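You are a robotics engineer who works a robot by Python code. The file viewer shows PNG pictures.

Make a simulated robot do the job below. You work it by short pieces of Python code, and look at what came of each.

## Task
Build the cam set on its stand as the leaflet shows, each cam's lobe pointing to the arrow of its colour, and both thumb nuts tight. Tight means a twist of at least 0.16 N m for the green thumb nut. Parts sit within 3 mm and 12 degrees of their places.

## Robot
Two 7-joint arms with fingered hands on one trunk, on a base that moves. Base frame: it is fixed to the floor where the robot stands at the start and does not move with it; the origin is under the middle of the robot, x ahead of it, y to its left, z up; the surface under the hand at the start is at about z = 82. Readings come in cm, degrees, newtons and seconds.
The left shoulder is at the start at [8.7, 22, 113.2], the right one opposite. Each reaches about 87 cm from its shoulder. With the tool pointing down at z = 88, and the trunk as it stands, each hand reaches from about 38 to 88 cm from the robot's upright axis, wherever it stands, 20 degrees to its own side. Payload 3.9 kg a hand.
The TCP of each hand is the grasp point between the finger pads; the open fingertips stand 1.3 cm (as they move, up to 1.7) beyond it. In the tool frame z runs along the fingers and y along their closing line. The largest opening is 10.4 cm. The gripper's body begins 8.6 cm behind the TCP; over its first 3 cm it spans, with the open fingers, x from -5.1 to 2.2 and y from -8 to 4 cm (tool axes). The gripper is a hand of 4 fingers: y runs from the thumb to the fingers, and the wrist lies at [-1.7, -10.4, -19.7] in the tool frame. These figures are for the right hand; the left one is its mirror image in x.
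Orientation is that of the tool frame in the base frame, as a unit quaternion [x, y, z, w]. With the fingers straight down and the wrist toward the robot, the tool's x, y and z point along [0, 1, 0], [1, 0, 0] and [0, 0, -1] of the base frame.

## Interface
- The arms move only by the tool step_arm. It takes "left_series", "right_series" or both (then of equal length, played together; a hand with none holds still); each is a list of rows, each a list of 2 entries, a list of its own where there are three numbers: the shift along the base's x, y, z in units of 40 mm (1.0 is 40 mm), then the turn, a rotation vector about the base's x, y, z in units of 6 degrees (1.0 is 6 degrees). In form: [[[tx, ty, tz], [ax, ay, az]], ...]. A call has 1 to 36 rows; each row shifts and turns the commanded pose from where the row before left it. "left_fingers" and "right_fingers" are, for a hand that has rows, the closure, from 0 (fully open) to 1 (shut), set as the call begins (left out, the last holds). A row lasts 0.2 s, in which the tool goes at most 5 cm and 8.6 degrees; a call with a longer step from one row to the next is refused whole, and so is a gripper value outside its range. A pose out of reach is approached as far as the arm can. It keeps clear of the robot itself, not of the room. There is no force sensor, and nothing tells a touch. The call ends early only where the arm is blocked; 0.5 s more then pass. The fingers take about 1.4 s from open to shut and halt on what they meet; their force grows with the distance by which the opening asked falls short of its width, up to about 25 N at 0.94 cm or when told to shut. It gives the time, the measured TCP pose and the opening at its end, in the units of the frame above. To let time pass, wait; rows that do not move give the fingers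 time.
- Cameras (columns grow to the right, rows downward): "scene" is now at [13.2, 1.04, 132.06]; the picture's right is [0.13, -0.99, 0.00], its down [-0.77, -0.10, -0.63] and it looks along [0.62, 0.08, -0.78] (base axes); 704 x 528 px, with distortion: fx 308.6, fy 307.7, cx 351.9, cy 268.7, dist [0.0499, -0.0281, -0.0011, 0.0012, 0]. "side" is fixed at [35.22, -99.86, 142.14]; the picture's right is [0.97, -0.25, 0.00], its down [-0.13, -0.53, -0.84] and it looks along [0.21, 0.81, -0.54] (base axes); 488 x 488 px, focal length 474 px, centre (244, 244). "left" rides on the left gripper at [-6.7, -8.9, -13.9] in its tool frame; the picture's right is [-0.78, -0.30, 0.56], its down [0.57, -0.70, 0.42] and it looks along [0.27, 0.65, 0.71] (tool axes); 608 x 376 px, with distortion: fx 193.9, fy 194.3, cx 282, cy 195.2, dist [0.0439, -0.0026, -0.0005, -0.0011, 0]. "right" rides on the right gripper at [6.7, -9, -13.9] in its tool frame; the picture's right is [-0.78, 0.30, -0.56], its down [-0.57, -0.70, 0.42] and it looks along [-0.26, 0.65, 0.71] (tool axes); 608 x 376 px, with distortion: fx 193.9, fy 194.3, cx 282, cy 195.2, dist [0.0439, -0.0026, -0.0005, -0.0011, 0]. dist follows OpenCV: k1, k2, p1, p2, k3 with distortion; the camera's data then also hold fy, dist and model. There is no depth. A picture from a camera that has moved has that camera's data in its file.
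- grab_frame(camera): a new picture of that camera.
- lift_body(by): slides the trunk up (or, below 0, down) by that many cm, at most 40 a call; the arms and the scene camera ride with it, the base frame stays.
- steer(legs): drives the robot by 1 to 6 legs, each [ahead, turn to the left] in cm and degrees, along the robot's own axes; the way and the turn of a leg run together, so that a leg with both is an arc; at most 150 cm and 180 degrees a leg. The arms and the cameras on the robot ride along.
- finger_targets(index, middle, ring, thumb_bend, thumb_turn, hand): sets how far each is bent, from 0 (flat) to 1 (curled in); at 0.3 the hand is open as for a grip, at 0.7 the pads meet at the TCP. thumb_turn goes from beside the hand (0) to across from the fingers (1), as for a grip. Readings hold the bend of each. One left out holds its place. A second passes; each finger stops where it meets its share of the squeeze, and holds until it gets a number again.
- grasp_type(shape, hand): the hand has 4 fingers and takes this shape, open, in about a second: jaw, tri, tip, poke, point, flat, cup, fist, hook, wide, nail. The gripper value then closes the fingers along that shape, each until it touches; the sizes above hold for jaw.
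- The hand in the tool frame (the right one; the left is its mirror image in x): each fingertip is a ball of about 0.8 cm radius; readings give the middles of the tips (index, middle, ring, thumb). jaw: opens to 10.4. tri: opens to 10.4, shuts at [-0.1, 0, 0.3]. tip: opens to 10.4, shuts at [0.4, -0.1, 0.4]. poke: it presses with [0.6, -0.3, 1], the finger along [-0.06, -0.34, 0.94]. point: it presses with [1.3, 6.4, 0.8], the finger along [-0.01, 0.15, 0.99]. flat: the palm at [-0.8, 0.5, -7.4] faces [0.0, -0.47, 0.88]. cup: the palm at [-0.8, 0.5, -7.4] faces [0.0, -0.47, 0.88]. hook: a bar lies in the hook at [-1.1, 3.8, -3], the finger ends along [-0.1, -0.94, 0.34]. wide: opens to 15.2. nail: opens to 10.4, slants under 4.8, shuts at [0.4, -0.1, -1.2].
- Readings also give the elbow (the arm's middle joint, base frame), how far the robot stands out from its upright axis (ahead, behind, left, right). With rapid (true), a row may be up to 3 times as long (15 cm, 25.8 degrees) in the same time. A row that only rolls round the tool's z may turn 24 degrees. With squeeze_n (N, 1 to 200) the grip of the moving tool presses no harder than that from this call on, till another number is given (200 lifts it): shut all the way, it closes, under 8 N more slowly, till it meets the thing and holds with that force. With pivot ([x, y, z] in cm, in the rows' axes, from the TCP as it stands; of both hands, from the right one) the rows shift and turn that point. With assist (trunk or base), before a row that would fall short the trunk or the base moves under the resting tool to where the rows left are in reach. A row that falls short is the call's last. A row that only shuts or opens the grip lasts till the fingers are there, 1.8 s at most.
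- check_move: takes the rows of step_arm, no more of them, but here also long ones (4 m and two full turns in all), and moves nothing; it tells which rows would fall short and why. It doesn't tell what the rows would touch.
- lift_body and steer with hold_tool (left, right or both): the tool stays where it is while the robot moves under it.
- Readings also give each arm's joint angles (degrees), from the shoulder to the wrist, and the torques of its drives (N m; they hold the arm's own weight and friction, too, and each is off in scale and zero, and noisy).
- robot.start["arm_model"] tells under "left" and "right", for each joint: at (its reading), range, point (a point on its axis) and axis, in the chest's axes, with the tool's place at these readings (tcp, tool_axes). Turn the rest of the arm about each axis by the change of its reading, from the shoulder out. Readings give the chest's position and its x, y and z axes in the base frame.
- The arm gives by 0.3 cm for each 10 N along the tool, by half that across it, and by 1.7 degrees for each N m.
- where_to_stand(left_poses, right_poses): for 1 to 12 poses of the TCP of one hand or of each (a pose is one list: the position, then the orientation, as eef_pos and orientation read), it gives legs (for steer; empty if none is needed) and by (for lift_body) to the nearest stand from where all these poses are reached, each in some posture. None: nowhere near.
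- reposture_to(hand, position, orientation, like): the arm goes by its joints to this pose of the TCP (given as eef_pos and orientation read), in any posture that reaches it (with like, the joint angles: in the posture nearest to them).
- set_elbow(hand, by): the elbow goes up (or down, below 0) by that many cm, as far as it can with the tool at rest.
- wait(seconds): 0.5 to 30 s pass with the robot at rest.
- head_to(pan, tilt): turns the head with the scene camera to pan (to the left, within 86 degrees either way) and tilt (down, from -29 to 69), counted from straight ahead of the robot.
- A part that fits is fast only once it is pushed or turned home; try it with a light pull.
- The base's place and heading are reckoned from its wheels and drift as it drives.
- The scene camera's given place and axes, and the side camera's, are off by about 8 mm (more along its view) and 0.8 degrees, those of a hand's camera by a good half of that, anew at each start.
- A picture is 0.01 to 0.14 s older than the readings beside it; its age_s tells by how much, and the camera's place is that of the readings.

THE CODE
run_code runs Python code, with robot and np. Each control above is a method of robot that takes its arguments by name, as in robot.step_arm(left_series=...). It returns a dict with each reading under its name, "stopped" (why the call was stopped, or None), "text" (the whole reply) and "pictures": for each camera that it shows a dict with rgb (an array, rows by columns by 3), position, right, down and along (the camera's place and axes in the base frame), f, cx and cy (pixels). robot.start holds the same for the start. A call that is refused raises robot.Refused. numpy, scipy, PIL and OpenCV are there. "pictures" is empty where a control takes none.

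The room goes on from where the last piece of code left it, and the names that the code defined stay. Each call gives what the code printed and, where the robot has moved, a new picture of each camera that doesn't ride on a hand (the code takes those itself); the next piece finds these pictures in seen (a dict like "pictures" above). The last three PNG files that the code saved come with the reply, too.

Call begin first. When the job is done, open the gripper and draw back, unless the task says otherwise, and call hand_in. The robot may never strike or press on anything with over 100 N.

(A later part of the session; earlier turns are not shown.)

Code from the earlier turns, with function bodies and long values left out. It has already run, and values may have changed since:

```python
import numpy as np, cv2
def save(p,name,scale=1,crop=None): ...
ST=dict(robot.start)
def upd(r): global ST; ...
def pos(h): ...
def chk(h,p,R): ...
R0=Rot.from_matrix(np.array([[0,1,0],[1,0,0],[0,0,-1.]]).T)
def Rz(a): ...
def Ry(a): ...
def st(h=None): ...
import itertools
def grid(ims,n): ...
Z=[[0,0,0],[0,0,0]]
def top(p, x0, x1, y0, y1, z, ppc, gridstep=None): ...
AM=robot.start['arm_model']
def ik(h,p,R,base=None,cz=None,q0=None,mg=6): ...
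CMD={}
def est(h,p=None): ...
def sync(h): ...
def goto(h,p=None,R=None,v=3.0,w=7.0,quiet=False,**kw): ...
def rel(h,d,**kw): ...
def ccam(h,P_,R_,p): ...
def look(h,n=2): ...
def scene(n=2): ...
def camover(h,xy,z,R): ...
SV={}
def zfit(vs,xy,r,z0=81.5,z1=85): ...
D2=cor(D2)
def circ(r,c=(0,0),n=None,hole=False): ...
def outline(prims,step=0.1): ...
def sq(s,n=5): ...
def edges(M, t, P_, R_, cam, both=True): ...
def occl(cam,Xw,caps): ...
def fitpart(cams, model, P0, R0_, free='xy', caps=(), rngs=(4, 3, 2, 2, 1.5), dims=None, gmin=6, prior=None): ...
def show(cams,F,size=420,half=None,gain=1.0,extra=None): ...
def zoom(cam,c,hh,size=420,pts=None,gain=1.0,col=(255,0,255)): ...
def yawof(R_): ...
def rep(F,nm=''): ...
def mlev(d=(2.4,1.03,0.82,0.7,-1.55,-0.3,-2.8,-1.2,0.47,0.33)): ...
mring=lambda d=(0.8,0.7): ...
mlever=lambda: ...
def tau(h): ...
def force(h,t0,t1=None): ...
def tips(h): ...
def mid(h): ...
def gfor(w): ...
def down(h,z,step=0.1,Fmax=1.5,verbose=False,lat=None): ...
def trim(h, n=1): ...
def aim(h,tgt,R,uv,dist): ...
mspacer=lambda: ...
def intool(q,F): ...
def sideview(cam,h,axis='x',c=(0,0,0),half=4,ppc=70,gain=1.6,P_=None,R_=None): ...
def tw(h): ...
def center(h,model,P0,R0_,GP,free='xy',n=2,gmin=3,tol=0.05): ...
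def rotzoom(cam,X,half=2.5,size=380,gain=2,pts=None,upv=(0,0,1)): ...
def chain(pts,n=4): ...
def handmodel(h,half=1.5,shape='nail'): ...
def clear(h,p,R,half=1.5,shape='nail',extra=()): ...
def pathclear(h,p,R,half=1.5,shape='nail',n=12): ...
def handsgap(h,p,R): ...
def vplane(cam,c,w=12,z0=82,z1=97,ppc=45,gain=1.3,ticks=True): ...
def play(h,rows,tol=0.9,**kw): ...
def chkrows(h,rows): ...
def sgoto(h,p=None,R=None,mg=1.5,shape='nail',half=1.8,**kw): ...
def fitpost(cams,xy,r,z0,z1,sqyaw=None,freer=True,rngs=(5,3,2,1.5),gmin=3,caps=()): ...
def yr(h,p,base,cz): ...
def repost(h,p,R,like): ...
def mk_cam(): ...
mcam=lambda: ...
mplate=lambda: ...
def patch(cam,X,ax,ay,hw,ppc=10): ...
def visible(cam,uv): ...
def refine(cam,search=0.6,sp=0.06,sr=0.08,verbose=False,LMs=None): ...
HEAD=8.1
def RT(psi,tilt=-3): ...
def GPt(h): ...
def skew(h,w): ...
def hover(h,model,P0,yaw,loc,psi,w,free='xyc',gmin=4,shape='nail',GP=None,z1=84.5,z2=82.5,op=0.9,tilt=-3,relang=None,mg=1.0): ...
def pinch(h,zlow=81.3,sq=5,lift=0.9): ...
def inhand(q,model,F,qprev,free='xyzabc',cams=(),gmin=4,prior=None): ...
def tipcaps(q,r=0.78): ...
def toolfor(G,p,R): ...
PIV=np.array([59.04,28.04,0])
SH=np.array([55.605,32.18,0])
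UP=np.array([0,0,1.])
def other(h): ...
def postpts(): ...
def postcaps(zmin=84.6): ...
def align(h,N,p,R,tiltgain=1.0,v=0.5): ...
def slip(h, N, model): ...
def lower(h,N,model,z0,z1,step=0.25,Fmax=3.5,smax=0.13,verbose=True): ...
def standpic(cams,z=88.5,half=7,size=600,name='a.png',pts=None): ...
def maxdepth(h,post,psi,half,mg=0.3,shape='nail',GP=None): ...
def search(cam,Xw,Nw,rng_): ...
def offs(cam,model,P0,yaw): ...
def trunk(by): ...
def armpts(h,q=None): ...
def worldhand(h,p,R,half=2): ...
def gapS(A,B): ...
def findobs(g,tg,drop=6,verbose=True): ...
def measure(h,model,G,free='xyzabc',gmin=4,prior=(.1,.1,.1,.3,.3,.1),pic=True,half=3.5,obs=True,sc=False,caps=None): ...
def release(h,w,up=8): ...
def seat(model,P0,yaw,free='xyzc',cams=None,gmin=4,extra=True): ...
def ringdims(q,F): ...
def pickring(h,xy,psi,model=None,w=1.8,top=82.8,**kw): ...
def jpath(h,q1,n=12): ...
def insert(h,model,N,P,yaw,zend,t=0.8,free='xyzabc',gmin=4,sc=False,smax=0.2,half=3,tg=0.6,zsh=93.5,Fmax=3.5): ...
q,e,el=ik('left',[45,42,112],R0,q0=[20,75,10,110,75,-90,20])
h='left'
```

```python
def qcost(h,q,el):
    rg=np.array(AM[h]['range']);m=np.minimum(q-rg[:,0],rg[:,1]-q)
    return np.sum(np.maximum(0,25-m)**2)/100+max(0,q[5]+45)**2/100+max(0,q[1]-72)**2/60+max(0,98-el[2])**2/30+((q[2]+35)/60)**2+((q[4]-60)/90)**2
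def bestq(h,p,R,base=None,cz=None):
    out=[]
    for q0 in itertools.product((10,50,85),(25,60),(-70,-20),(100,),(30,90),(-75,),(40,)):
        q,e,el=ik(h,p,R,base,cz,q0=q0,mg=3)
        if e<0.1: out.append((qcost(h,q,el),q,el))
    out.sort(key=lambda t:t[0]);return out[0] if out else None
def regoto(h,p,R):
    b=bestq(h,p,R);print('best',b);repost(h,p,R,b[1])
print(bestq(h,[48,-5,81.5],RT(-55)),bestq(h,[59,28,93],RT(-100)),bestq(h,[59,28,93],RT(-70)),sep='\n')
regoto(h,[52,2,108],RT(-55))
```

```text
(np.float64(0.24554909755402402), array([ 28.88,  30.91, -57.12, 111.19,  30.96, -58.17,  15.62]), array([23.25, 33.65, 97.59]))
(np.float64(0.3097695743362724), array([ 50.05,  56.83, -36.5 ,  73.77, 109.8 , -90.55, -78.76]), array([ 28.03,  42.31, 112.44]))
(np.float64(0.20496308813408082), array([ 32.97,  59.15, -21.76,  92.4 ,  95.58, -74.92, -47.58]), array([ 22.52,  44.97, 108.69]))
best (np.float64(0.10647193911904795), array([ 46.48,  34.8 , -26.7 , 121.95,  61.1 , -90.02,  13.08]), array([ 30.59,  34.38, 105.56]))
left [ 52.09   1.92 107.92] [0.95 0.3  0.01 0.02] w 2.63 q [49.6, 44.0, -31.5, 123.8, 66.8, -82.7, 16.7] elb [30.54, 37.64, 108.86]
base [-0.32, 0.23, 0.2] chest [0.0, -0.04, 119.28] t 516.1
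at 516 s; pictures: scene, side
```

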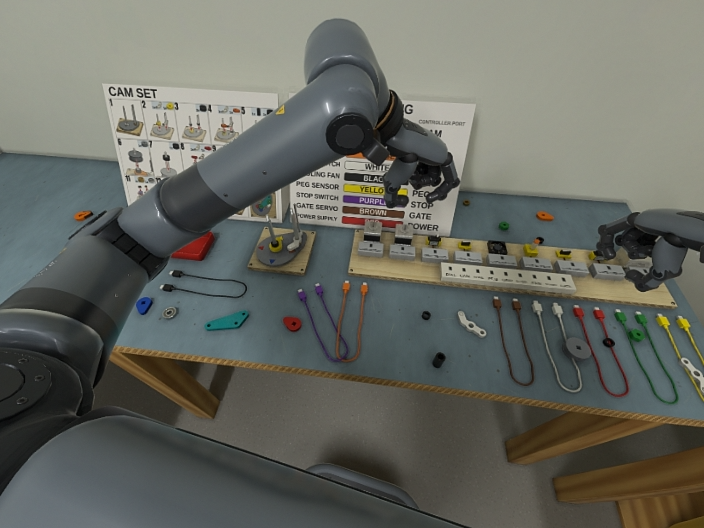

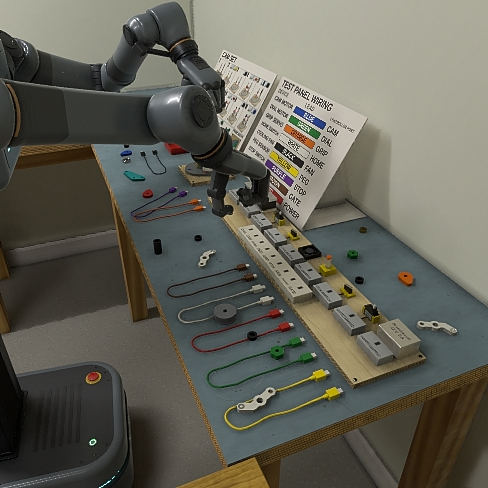

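```python
sgoto(h,[48.5,-4,90],RT(-55));st(h)
G,q2=pickring(h,(48.1,-5.0),-55);st(h)
```

```text
left [48.48 -3.91 90.04] [0.95 0.3  0.01 0.02] w 2.63 q [35.3, 36.6, -52.3, 121.2, 39.5, -66.7, 19.5] elb [26.01, 35.61, 101.15]
base [-0.32, 0.23, 0.2] chest [0.0, -0.06, 119.28] t 518.0
hover p [48.09 -5.09 82.8 ] yaw 0.0 up [0. 0.] dims [] n 50 inl 1.00 med 0.09
centred [-0.09  0.   -0.  ] p [47.99 -5.14 82.8 ] yaw 0.0 up [0. 0.] dims [] n 47 inl 0.98 med 0.14
ring R,t [0.86 0.88]
touch [0.1 0.9 4.1] z 81.59
tip gap 2.9 3.0
 p [48.12 -5.01 83.44] yaw 0.0 up [0. 0.] dims [] n 34 inl 0.94 med 0.18
[-0.31 -0.32 -1.23] [[-0.79, 1.08, -1.17], [-0.01, -1.81, -1.35]]
left [48.63 -5.18 82.26] [0.95 0.3  0.01 0.03] w 1.23 q [30.8, 32.8, -58.0, 112.1, 32.3, -57.6, 17.4] elb [23.97, 34.19, 98.4]
base [-0.32, 0.23, 0.2] chest [0.01, -0.06, 119.28] t 528.5
at 529 s; pictures: scene, side, a.png
```

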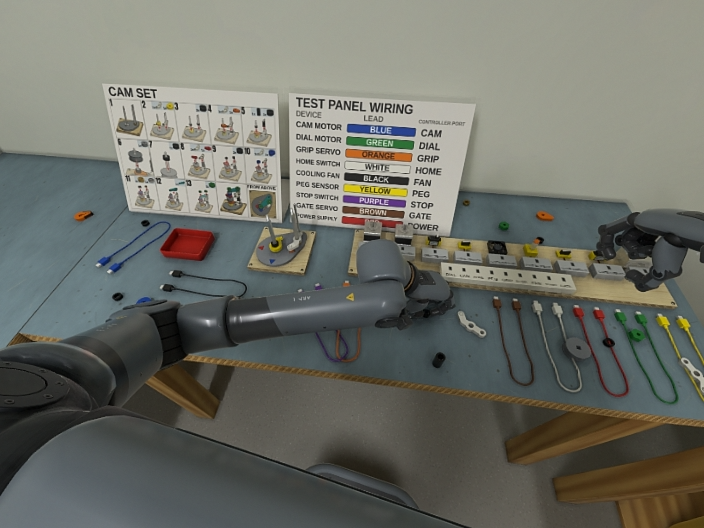

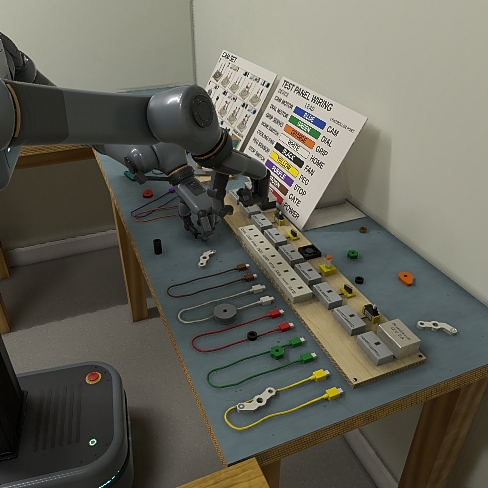

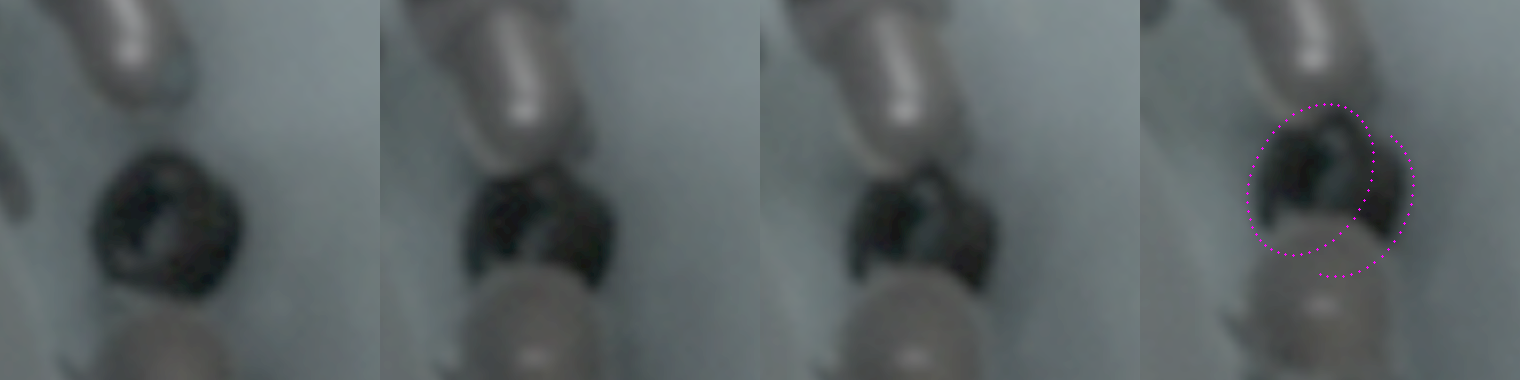

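```python
def carry(h,G,P,psi,via,z=96.9):
    pt,Rt=toolfor(G,P+z*UP,RT(psi)*G['tR'] if isinstance(psi,(int,float)) else psi)
    for p,ps in via: sgoto(h,p,RT(ps),v=1.5,w=5,mg=1)
    sgoto(h,pt+[0,0,1.2],Rt,v=1.5,w=5,mg=.5);sgoto(h,pt,Rt,v=1,mg=.2);print(ST[h+'_joint angles'],ST[h+'_elbow'],tw(h))
G['tpos']=np.array([-0.28,-0.27,-1.12])
rel(h,[0,0,3],v=1.2)
carry(h,G,PIV,-69,[([52,14,88],-62),([53,20,97],-69)])
Rr_=Rz(12)*Ry(-35)*R0;OBS1=(aim('right',PIV+94.5*UP,Rr_,(110,140),20),Rr_)
sgoto('right',[56,-6,101],Rr_);sgoto('right',*OBS1,v=2);st('right')
N=measure(h,mspacer,G,'xyzab',gmin=3,half=2.5,pic=False)
ok,N=insert(h,mspacer,N,PIV,None,92.5,free='xyzab',gmin=3,half=2.5)
```

```text
[36.5, 65.2, -25.6, 93.9, 101.0, -72.5, -45.3] [22.43, 46.18, 111.72] 3.0
right [61.11 13.02 96.48] [0.6  0.74 0.24 0.19] w 2.61 q [65.9, 25.4, -85.2, 96.2, -8.1, -71.1, 98.8] elb [35.38, -26.48, 109.72]
base [-0.32, 0.23, 0.2] chest [-0.0, -0.05, 119.43] t 542.6
lm[5, 49] p [59.15 28.2  96.8 ] yaw -14.0 up [0.08 0.06] dims [] n 64 inl 0.86 med 0.12
   tpos [-0.18 -0.28 -0.97] cmd err [0.03 0.1  0.04] gap 3.0
lm[5, 47] p [59.02 27.98 96.22] yaw -14.1 up [ 0.04 -0.02] dims [] n 63 inl 0.94 med 0.10
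   tpos [-0.21 -0.22 -0.99] cmd err [0.02 0.09 0.09] gap 3.0
lm[6, 48] p [59.09 28.04 94.35] yaw -14.1 up [ 0.01 -0.  ] dims [] n 54 inl 0.83 med 0.15
   tpos [-0.17 -0.21 -1.01] cmd err [0.04 0.09 0.01] gap 3.0
lm[11, 51] p [59.09 28.02 92.48] yaw -14.0 up [ 0.01 -0.11] dims [] n 40 inl 0.97 med 0.11
   tpos [-0.17 -0.16 -0.96] cmd err [0.04 0.12 0.05] gap 2.8
ok True z 92.5
at 552 s; pictures: scene, side, a.png
```

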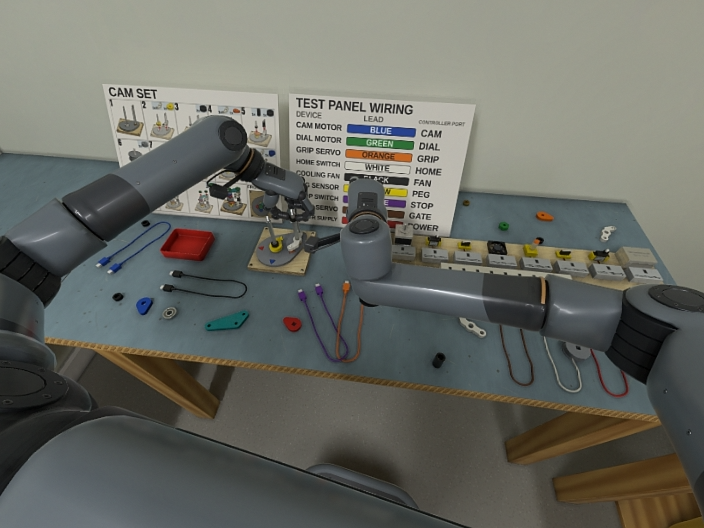

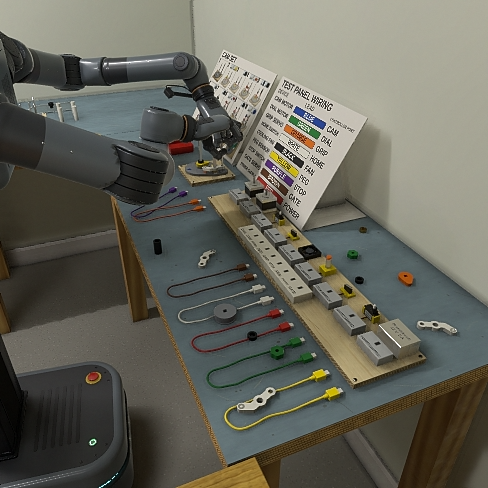

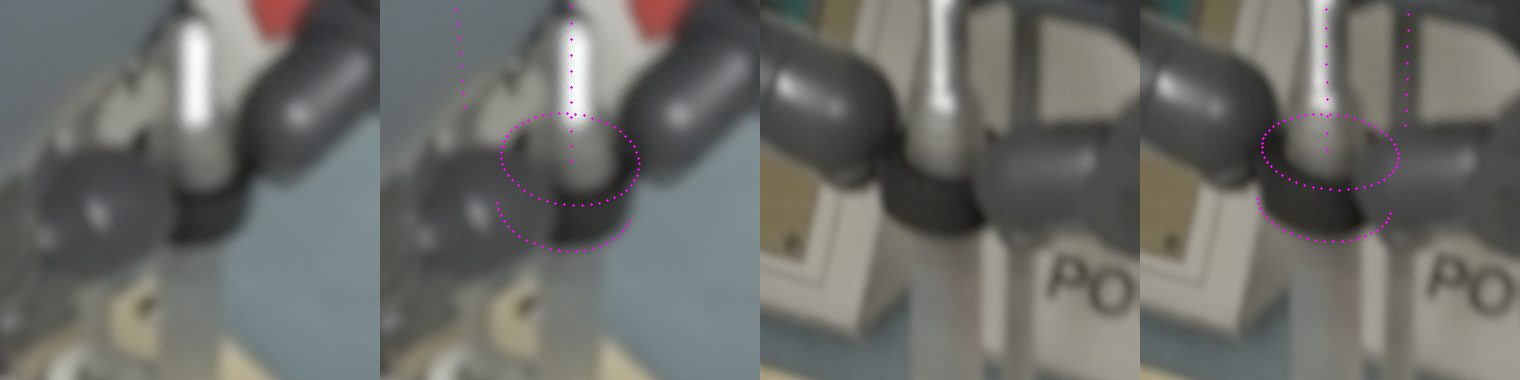

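```python
rel(h,[0,0,0.25]);release(h,1.8,6.5)
F=seat(mspacer,PIV+86.2*UP,0,'xyz',gmin=3)
sgoto('left',[52,48,102],RT(-30));st()
for nm,p,psis in [('lev2',[48,-14.3,81.5],(-37,)),('spot',[48,-5,81.5],(60,90,110)),('lev3',[49,-54.4,81.5],(-72,108)),('pul',[48.4,-33.7,83],(0,90)),('sp4',[51.8,-40.2,81.5],(80,)),('nut',[54.8,-45.6,81.5],(0,-20,80))]:
    for psi in psis: print(nm,psi,bestq('right',p,RT(psi)))
```

```text
open 4.3
seat p [59.01 28.02 86.22] yaw 0.0 up [0. 0.] dims [] n 121 inl 0.93 med 0.17
left [ 51.98  48.03 102.02] [0.86 0.5  0.01 0.02] w 2.58 q [-17.0, 96.6, 17.2, 101.0, 114.6, -52.7, -28.0] elb [7.64, 51.04, 123.0]
right [61.24 13.13 96.48] [0.6  0.74 0.24 0.19] w 2.61 q [66.0, 25.5, -85.0, 96.3, -7.9, -71.1, 98.7] elb [35.63, -26.36, 109.72]
base [-0.32, 0.23, 0.2] chest [-0.04, 0.01, 119.09] t 559.5
lev2 -37 (np.float64(1.463867333882798), array([ 45.88,  53.68, -82.45, 123.05,  18.12, -96.77, 122.77]), array([ 26.68, -41.34, 107.72]))
spot 60 (np.float64(0.03694825164047935), array([ 17.59,  42.04, -42.16, 118.78,  46.44, -58.35,  -5.13]), array([ 17.89, -39.58,  98.22]))
spot 90 (np.float64(0.01525701533980399), array([ 23.16,  35.84, -34.97, 108.49,  70.95, -73.09, -43.8 ]), array([ 21.02, -36.86,  97.88]))
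spot 110 (np.float64(0.0419342317465685), array([ 28.36,  29.95, -32.69,  99.28,  78.01, -86.91, -63.37]), array([ 23.73, -33.91,  97.89]))
lev3 -72 (np.float64(0.1678909891008776), array([  2.51,  72.52, -27.43, 101.65,  25.44, -77.27, 105.2 ]), array([ 10.48, -49.43, 109.23]))
lev3 108 None
pul 0 (np.float64(0.5163712951547041), array([-12.5 ,  69.13, -18.47, 124.37,  24.87, -47.99,  50.38]), array([  5.27, -49.02, 107.8 ]))
pul 90 (np.float64(0.33159822620314483), array([ 15.24,  65.5 , -18.73,  94.36, 105.72, -78.87, -77.99]), array([ 15.48, -47.77, 107.68]))
sp4 80 (np.float64(0.3246053092880582), array([ 19.66,  62.77, -18.24,  78.63, 104.69, -79.19, -80.89]), array([ 17.37, -46.91, 107.22]))
nut 0 (np.float64(0.18516527963848695), array([ -3.17,  62.51, -11.27, 101.22,  46.62, -44.18,  20.92]), array([  8.63, -47.73, 105.11]))
nut -20 (np.float64(0.15312560608749703), array([  0.75,  70.84, -24.9 , 103.78,  28.21, -47.17,  61.64]), array([  9.94, -49.2 , 108.46]))
nut 80 (np.float64(0.27462258687826424), array([ 31.87,  56.4 , -17.77,  55.72,  99.45, -88.41, -91.58]), array([ 22.61, -44.33, 107.38]))
at 559 s; pictures: scene, side, a.png
```

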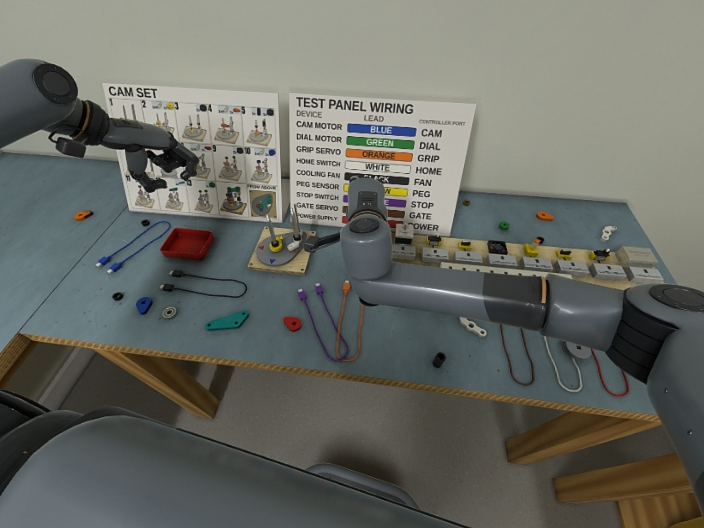

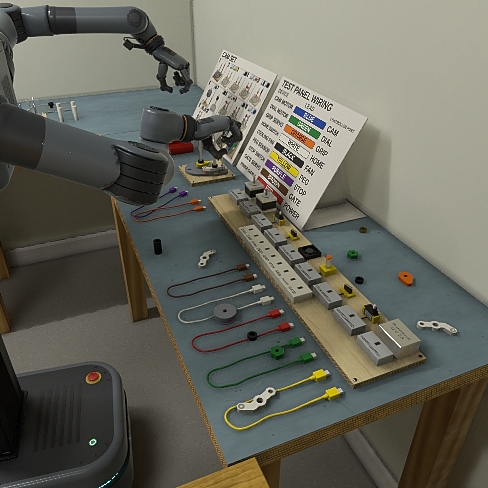

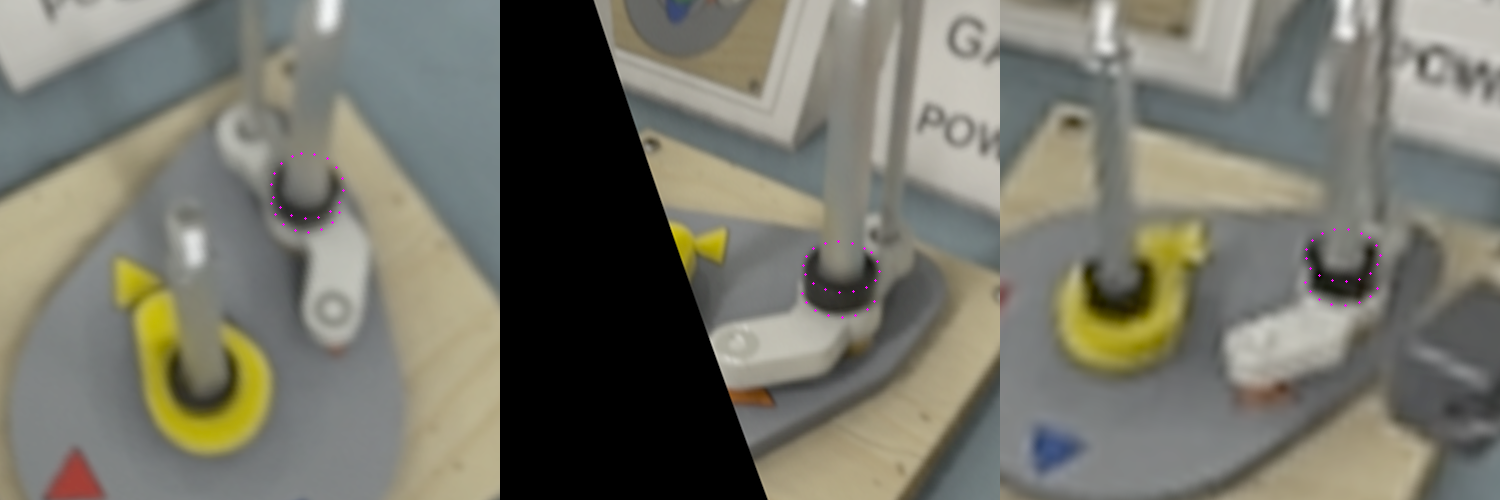

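```python
h='right'
sgoto(h,[56,-6,102],Rz(5)*Ry(-20)*R0);sgoto(h,[52,-15,94],RT(-25));sgoto(h,[48.5,-15,88],RT(-37));st(h)
def pick(h,model,P0,yaw,w,relang,loc=(0,0),gmin=4,half=38,**kw):
    psi=(yaw+relang-skew(h,w)+180)%360-180
    q,F=hover(h,model,P0,yaw,loc,psi,w,relang=relang,gmin=gmin,**kw)
    q0,q1,q2=pinch(h)
    G=inhand(q2,model,F,q0,'xyzabc',gmin=gmin,prior=[.5,.5,8,.5,.5,.1]);rep(G);print(G['tpos'],q2['tips'][[0,3]].tolist())
    save(grid([zoom(x,(284,226),half,380,gain=1.5) for x in(q0,q1,q2)]+show([q2],G,380,half,1.5),4),'a.png');return G,q2
G,q2=pick(h,mlever,[47.93,-14.25,82.8],-114.5,2.0,90)
```

```text
right [ 48.49 -14.92  88.02] [0.9  0.45 0.01 0.02] w 2.61 q [48.4, 57.5, -75.5, 130.4, 24.9, -102.2, 119.2] elb [26.86, -42.46, 110.52]
base [-0.32, 0.23, 0.2] chest [-0.02, 0.0, 119.19] t 564.0
hover p [ 48.   -14.11  82.8 ] yaw -114.7 up [0. 0.] dims [] n 224 inl 0.93 med 0.14
psi -37.9
centred [-0.05  0.   -0.  ] p [ 47.98 -14.15  82.8 ] yaw -114.3 up [0. 0.] dims [] n 210 inl 0.89 med 0.19
touch [-0.4  0.2  5.2] z 81.54
tip gap 3.14 3.13
 p [ 47.89 -14.35  83.1 ] yaw -114.6 up [-0.07  0.05] dims [] n 171 inl 0.92 med 0.11
[ 0.17 -0.13 -0.88] [[0.82, 1.18, -1.21], [0.08, -1.86, -1.29]]
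at 574 s; pictures: scene, side, a.png
```

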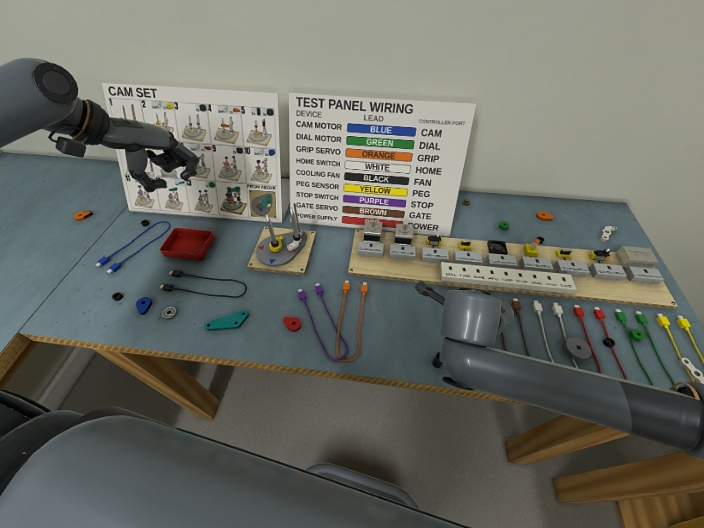

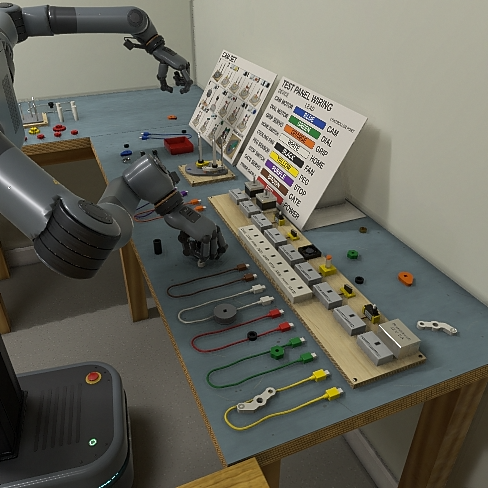

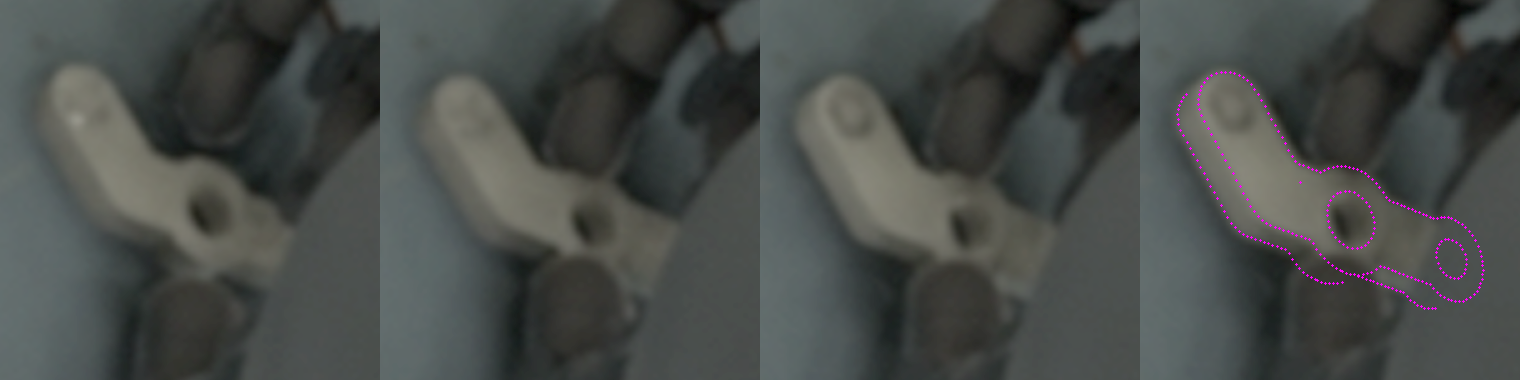

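```python
def putdown(h,w,z=81.65,up=4):
    rel(h,[0,0,z+0.8-CMD[h][0][2]],v=0.8);t0=tau(h);rel(h,[0,0,-0.8],v=0.2,quiet=True);print('put',force(h,t0).round(1),tw(h))
    play(h,[Z],g=gfor(w+0.9));upd(robot.wait(seconds=0.6));rel(h,[0,0,up],v=1)
rel(h,[0,0,2.5],v=1)
sgoto(h,[49,-8,85],RT(30),v=1.5,w=5);sgoto(h,[46.5,0,85],RT(97),v=1.5,w=5);st(h)
putdown(h,2.0)
q=look(h);Fl2=fitpart([q],mlever,[46,0,82.8],Rz(20),'xyc',caps=tipcaps(q),gmin=4,rngs=(8,6,4,3,2,1.5));rep(Fl2);save(show([q],Fl2,400,gain=1.5)[0],'a.png')
```

```text
right [46.48  0.02 85.09] [-0.06  1.    0.02  0.  ] w 1.33 q [114.3, 34.9, -146.5, 109.5, 54.1, 24.1, 31.3] elb [35.96, -25.62, 133.32]
base [-0.32, 0.23, 0.2] chest [-0.01, -0.04, 119.23] t 581.8
put [-0.8 -1.7  2.9] 3.03
 p [46.24 -0.45 82.8 ] yaw 20.6 up [0. 0.] dims [] n 171 inl 0.91 med 0.12
at 587 s; pictures: scene, side, a.png
```

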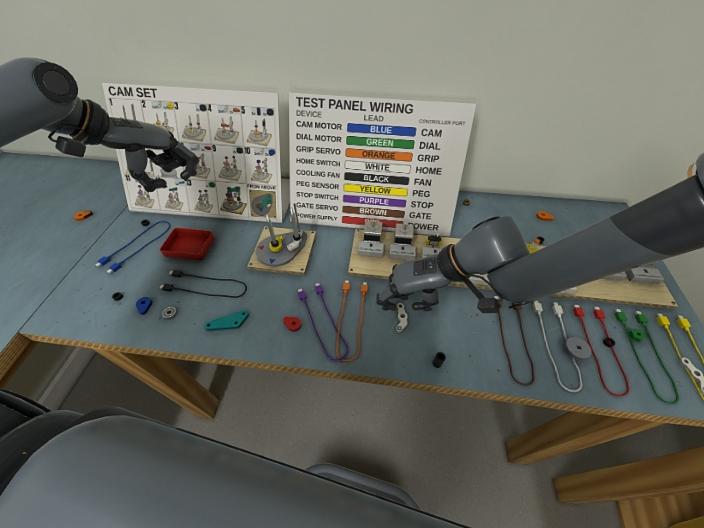

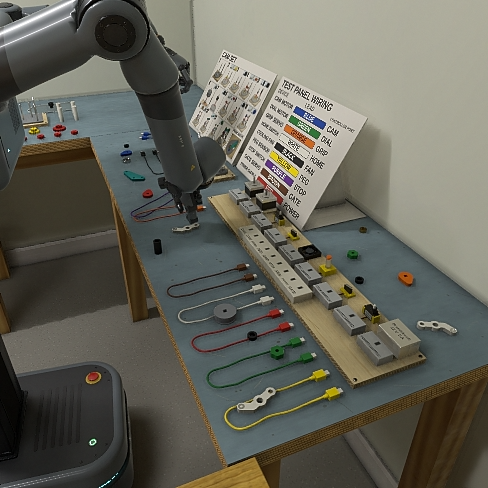

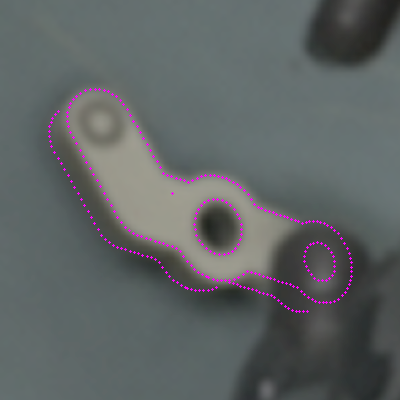

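```python
sgoto('right',[48,-10,100],RT(70));sgoto('right',[50,-20,108],RT(50));regoto('right',[55,-28,108],Rz(12)*Ry(-20)*R0)
h='left'
sgoto(h,[55,35,108],RT(-50));regoto(h,[52,8,108],RT(-55));sgoto(h,[47,0,90],RT(-56));st(h)
G,q2=pick(h,mlever,Fl2['p'],20.6,2.0,-90)
```

```text
best (np.float64(2.8137775453995566), array([ 11.99,  36.82,   7.14, 134.  ,  37.29, -83.07,  15.33]), array([ 15.93, -39.56,  97.52]))
right [ 54.96 -28.05 107.98] [0.62 0.77 0.13 0.11] w 3.01 q [3.4, 69.2, 3.1, 135.4, 48.3, -60.6, 35.7] elb [11.26, -49.3, 108.79]
base [-0.32, 0.23, 0.2] chest [-0.04, 0.04, 119.1] t 595.0
best (np.float64(0.38245121954380484), array([ 41.86,  43.95, -20.34, 124.59,  69.28, -88.11,   8.52]), array([ 27.98,  38.94, 106.27]))
left [ 52.     8.09 108.06] [0.95 0.3  0.01 0.03] w 2.58 q [46.1, 57.4, -27.8, 126.5, 76.9, -76.4, 11.7] elb [26.73, 43.24, 111.68]
base [-0.32, 0.23, 0.2] chest [0.1, -0.07, 119.39] t 598.7
left [46.88  0.1  89.91] [0.96 0.29 0.01 0.02] w 2.58 q [32.5, 46.1, -51.5, 127.4, 43.3, -62.9, 18.3] elb [23.92, 40.14, 102.97]
base [-0.32, 0.23, 0.2] chest [0.09, -0.08, 119.39] t 600.7
hover p [46.27 -0.44 82.8 ] yaw 20.7 up [0. 0.] dims [] n 222 inl 0.83 med 0.15
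psi -56.1
centred [-0.05 -0.04 -0.  ] p [46.3  -0.42 82.8 ] yaw 20.6 up [0. 0.] dims [] n 231 inl 0.89 med 0.13
touch [-1.5  4.1  7.8] z 81.66
tip gap 3.07 3.25
 p [46.46 -0.16 83.13] yaw 18.9 up [-0.01  0.01] dims [] n 166 inl 0.84 med 0.13
[-0.17 -0.16 -0.97] [[-0.73, 1.2, -1.1], [-0.01, -1.95, -1.4]]
at 610 s; pictures: scene, side, a.png
```

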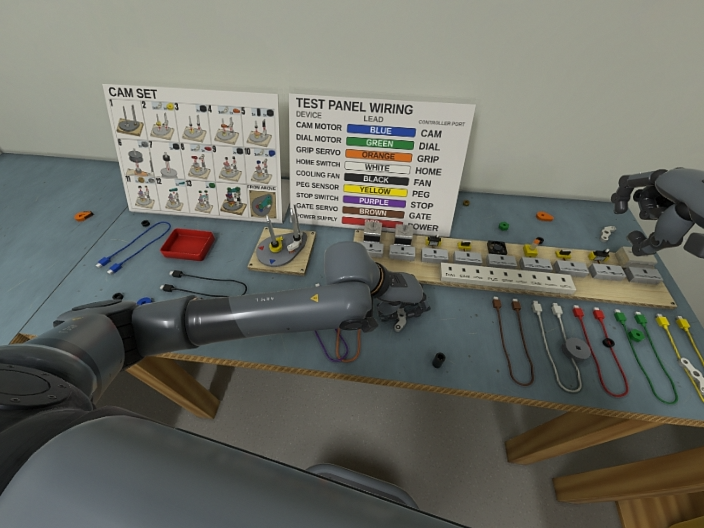

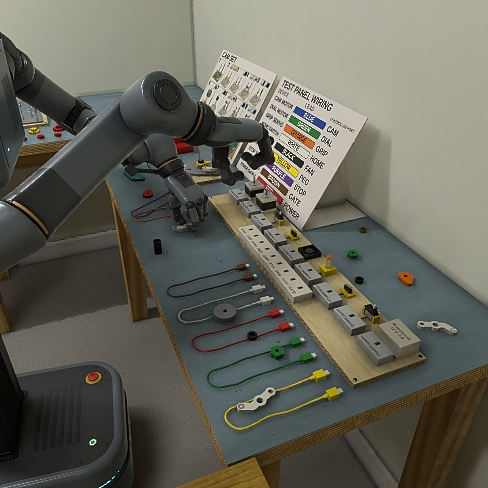

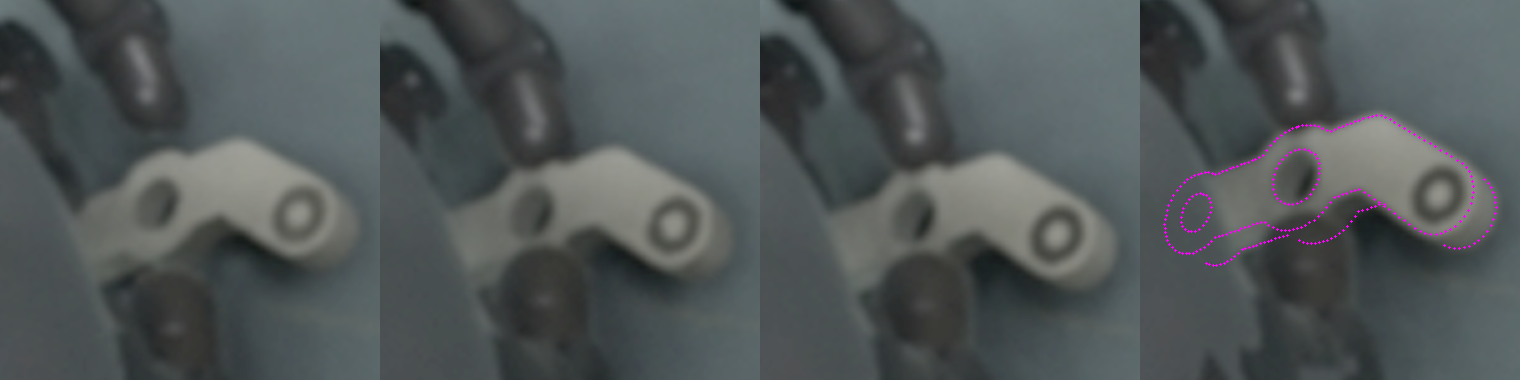

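```python
rel(h,[0,0,3],v=1.2)
G['tpos']=G['tpos']+np.array([-.05,-.07,-.1])
carry(h,G,PIV,Rz(HEAD),[([51,14,88],-62),([52,19,97],-69)])
sgoto('right',[56,-6,101],OBS1[1]);sgoto('right',*OBS1,v=2);st('right')
N=measure(h,mlever,G,half=4.5,pic=False)
ok,N=insert(h,mlever,N,PIV,HEAD+0.5,92.6,half=4.5,smax=0.22)
```

```text
[38.7, 68.8, -30.3, 95.2, 103.6, -68.7, -43.1] [22.12, 47.05, 113.2] 3.25
right [61.15 13.21 96.47] [0.6  0.74 0.23 0.19] w 3.01 q [40.6, 11.5, -60.5, 92.1, -25.1, -65.4, 72.1] elb [27.76, -22.98, 98.48]
base [-0.32, 0.23, 0.2] chest [0.05, -0.09, 119.34] t 623.7
lm[7, 49] p [59.03 28.11 96.88] yaw 9.5 up [-0.  0.] dims [] n 376 inl 0.74 med 0.18
   tpos [-0.2  -0.24 -1.03] cmd err [-0.02  0.03  0.02] gap 3.16
lm[7, 45] p [59.04 27.99 96.14] yaw 8.5 up [-0.  0.] dims [] n 382 inl 0.74 med 0.18
   tpos [-0.22 -0.24 -1.03] cmd err [-0.01 -0.01  0.  ] gap 3.16
lm[12, 45] p [58.99 28.13 94.45] yaw 8.4 up [ 0.   -0.01] dims [] n 353 inl 0.77 med 0.19
   tpos [-0.22 -0.23 -1.03] cmd err [-0.06  0.09  0.06] gap 3.16
lm[17, 50] p [59.04 28.04 92.57] yaw 8.8 up [-0.01 -0.01] dims [] n 261 inl 0.79 med 0.18
   tpos [-0.19 -0.26 -1.04] cmd err [-0.05  0.02  0.  ] gap 3.16
ok True z 92.6
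at 633 s; pictures: scene, side, a.png
```

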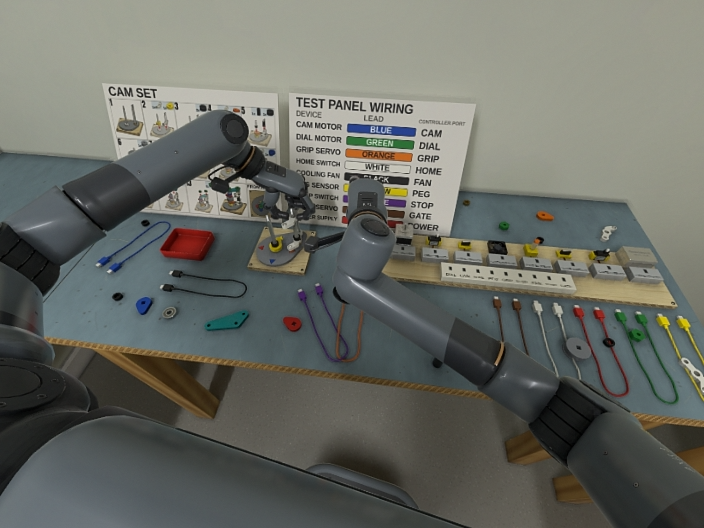

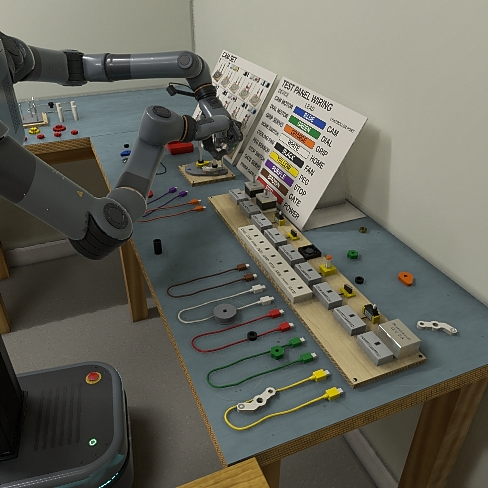

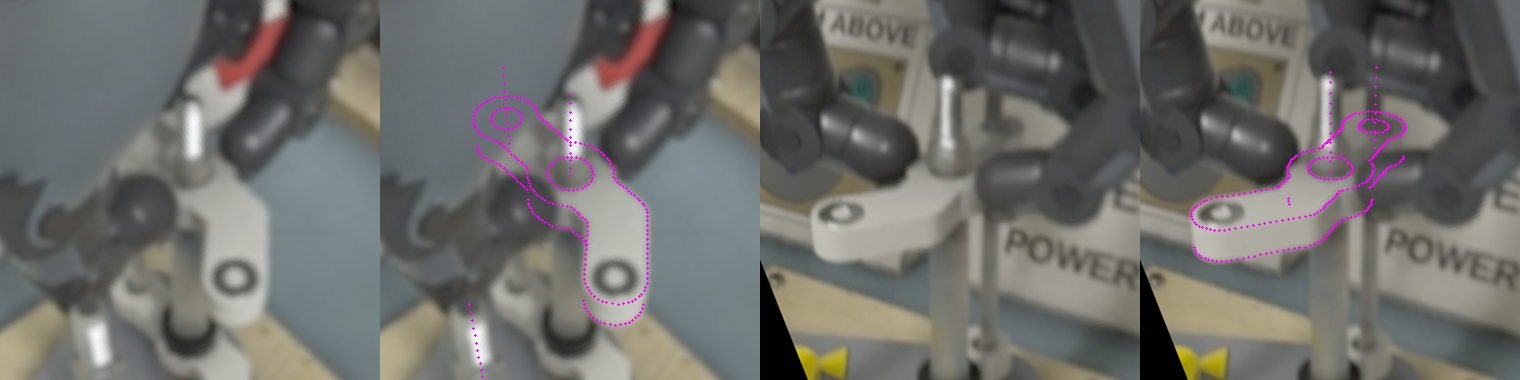

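```python
goto(h,CMD[h][0]+[0,0,0.2],Rz(1.2)*CMD[h][1]);release(h,2.0,6.5)
F=seat(mlever,PIV+87.0*UP,HEAD)
sgoto('left',[54,44,106],RT(-30))
h='right'
sgoto(h,[56,-6,100],Rz(12)*Ry(-20)*R0);sgoto(h,[48,-22,90],RT(20));play(h,[Z],g=0.85);st(h)
q=look(h);save(top(q,40,52,-28,-16,82.2,40,2),'b.png')
```

```text
open 4.44
seat p [59.04 28.06 87.01] yaw 9.1 up [0. 0.] dims [] n 738 inl 0.75 med 0.23
right [ 48.1  -21.97  90.17] [0.57 0.82 0.02 0.01] w 1.67 q [-1.2, 62.4, -20.3, 136.4, 35.1, -61.6, 33.4] elb [9.13, -47.65, 104.65]
base [-0.32, 0.23, 0.2] chest [0.0, 0.0, 119.23] t 644.1
at 644 s; pictures: scene, side, a.png, b.png
```

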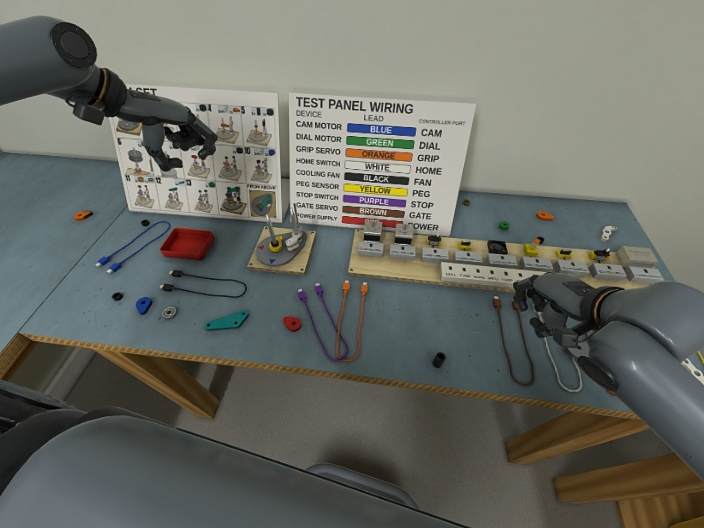

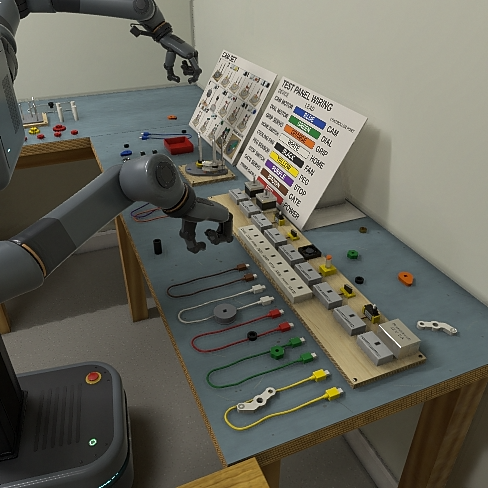

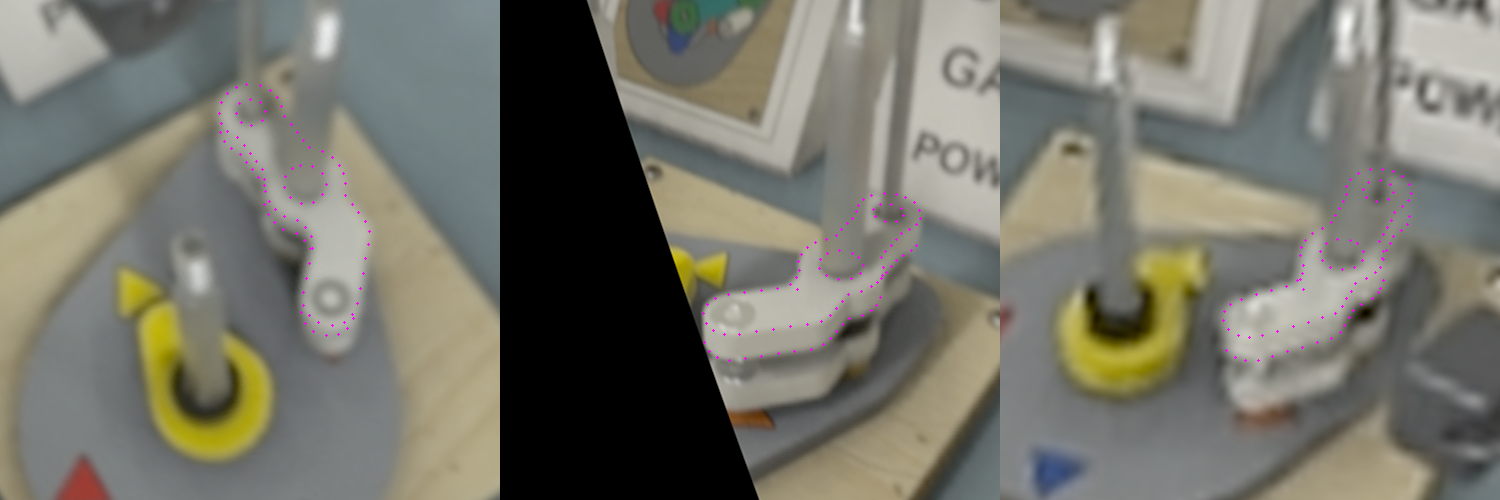

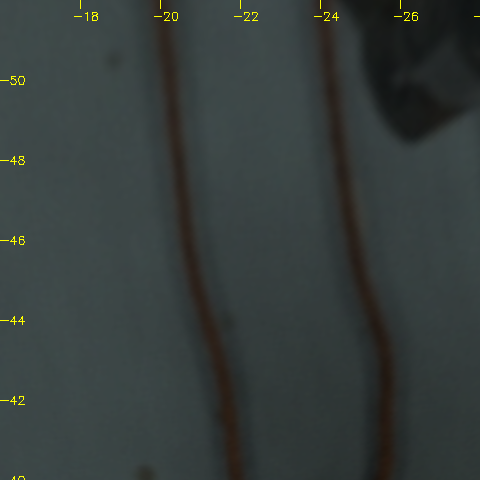

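```python
R=RT(-8);p=np.array([48,-20.5,0])-R.apply(GPt(h))*[1,1,0]
sgoto(h,p+84*UP,R);goto(h,p+82.4*UP,R,v=0.5);rel(h,[0,0,-0.1]);t0=tau(h)
for i in range(10):
    rel(h,[0,0,-0.1],quiet=True);Fz=force(h,t0);print(round(CMD[h][0][2],2),est(h)[0][2].round(2),Fz.round(1))
    if Fz[2]>3.5: break
q=look(h);save(zoom(q,(283,226),35,400,gain=2),'a.png');rel(h,[0,0,4],v=1)
```

```text
82.2 82.21 [ 0.2 -0.  -0.2]
82.1 82.01 [ 0.1 -0.  -0.3]
82.0 82.01 [ 0.6  0.2 -0.7]
81.9 82.01 [-0.1  0.1 -0. ]
81.8 81.85 [ 0.   0.  -0.3]
81.7 81.71 [-0.1 -0.  -0.1]
81.6 81.63 [ 1.2  0.6 -0.9]
81.5 81.61 [-1.3 -0.5  2.2]
81.4 81.49 [-0.3 -0.6  3.1]
81.3 81.55 [0.6 0.9 3.5]
at 653 s; pictures: scene, side, a.png
```

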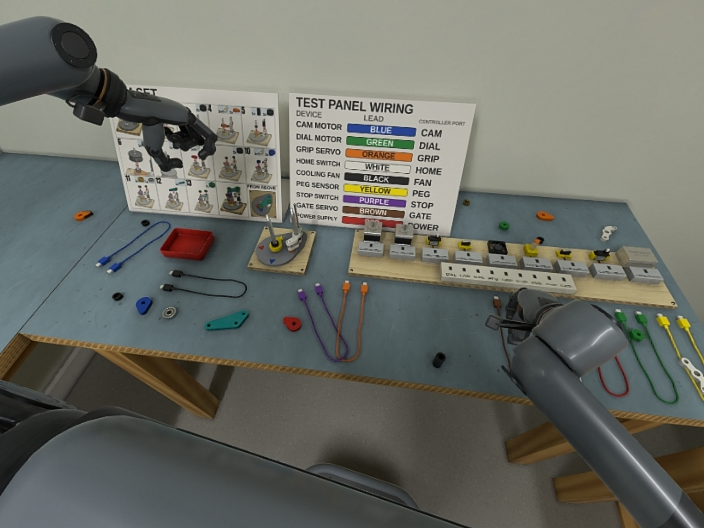

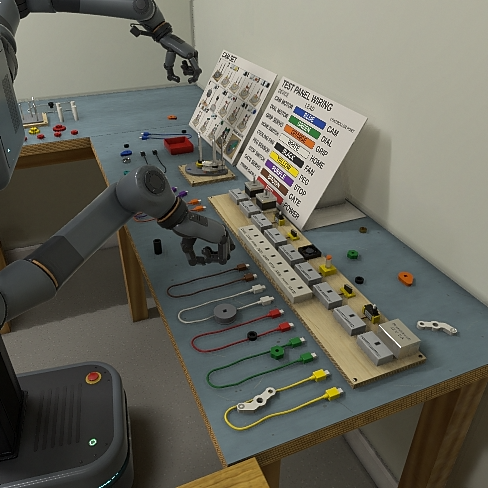

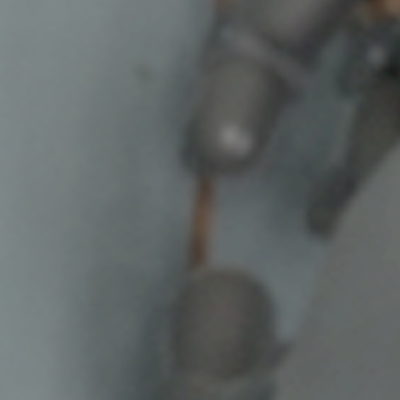

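```python
mp_=lambda d:(np.vstack([circ(d[0],n=100),sq(d[2])]),d[1],True)
Fp=fitpart([SV['pul'],SV['sp4'],SV['sp3'],D2],mp_,[48.4,-33.7,83.6],Rz(0),'xyzc',dims=(2.05,1.6,0.77),gmin=4);rep(Fp,'pulley')
def nutM(R=1.2,a=0.1):
    th=np.arange(72)*2*np.pi/72;r=R-a+a*np.cos(6*th);dr=-6*a*np.sin(6*th);P_=np.c_[r*np.cos(th),r*np.sin(th)];T=np.c_[dr*np.cos(th)-r*np.sin(th),dr*np.sin(th)+r*np.cos(th)];T/=np.linalg.norm(T,axis=1)[:,None]
    return np.vstack([np.c_[P_,T[:,1],-T[:,0],np.zeros(72)],circ(0.3,hole=True)])
Fn=fitpart([SV['nutA'],SV['sp4'],SV['lev3'],D2],lambda d:(nutM(d[0],d[1]),d[2],True),[54.8,-45.6,83.0],Rz(5),'xyzc',dims=(1.22,0.08,1.0),gmin=4);rep(Fn,'nut')
Fl3=fitpart([SV['lev3']],mlever,[49,-54.3,82.8],Rz(31),'xyc',gmin=4);rep(Fl3)
save(grid(show([SV['pul'],D2],Fp,380,gain=1.5)+show([SV['nutA'],D2],Fn,380,gain=1.5),4),'b.png')
h='right'
sgoto(h,[50,-35,94],RT(-30));sgoto(h,[49.5,-53,90],RT(-70));st(h)
G,q2=pick(h,mlever,Fl3['p'],yawof(Fl3['R']),2.0,-90)
```

```text
pulley p [ 48.31 -33.63  83.44] yaw 2.1 up [0. 0.] dims [2.13 0.02 0.78] n 605 inl 0.70 med 0.22
nut p [ 54.74 -45.59  83.08] yaw 10.4 up [0. 0.] dims [1.23 0.07 0.93] n 514 inl 0.65 med 0.32
 p [ 49.   -54.45  82.8 ] yaw 30.2 up [0. 0.] dims [] n 288 inl 0.74 med 0.19
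right [ 49.69 -53.03  89.89] [0.98 0.17 0.01 0.03] w 1.55 q [1.1, 48.5, -0.8, 107.1, 10.0, -95.3, 78.1] elb [10.7, -44.01, 100.1]
base [-0.32, 0.23, 0.2] chest [-0.1, -0.11, 119.24] t 656.2
hover p [ 49.21 -54.27  82.8 ] yaw 30.0 up [0. 0.] dims [] n 218 inl 0.88 med 0.16
psi -73.2
centred [-0.04  0.06 -0.  ] p [ 49.11 -54.39  82.8 ] yaw 29.8 up [0. 0.] dims [] n 202 inl 0.89 med 0.15
touch [-0.7 -1.   4.5] z 81.62
tip gap 3.08 3.09
 p [ 48.48 -55.6   81.86] yaw 25.1 up [-0.06  0.56] dims [] n 202 inl 0.65 med 0.28
[-0.49  0.71  0.45] [[0.76, 1.18, -1.04], [0.02, -1.81, -1.32]]
at 667 s; pictures: scene, side, b.png, a.png
```

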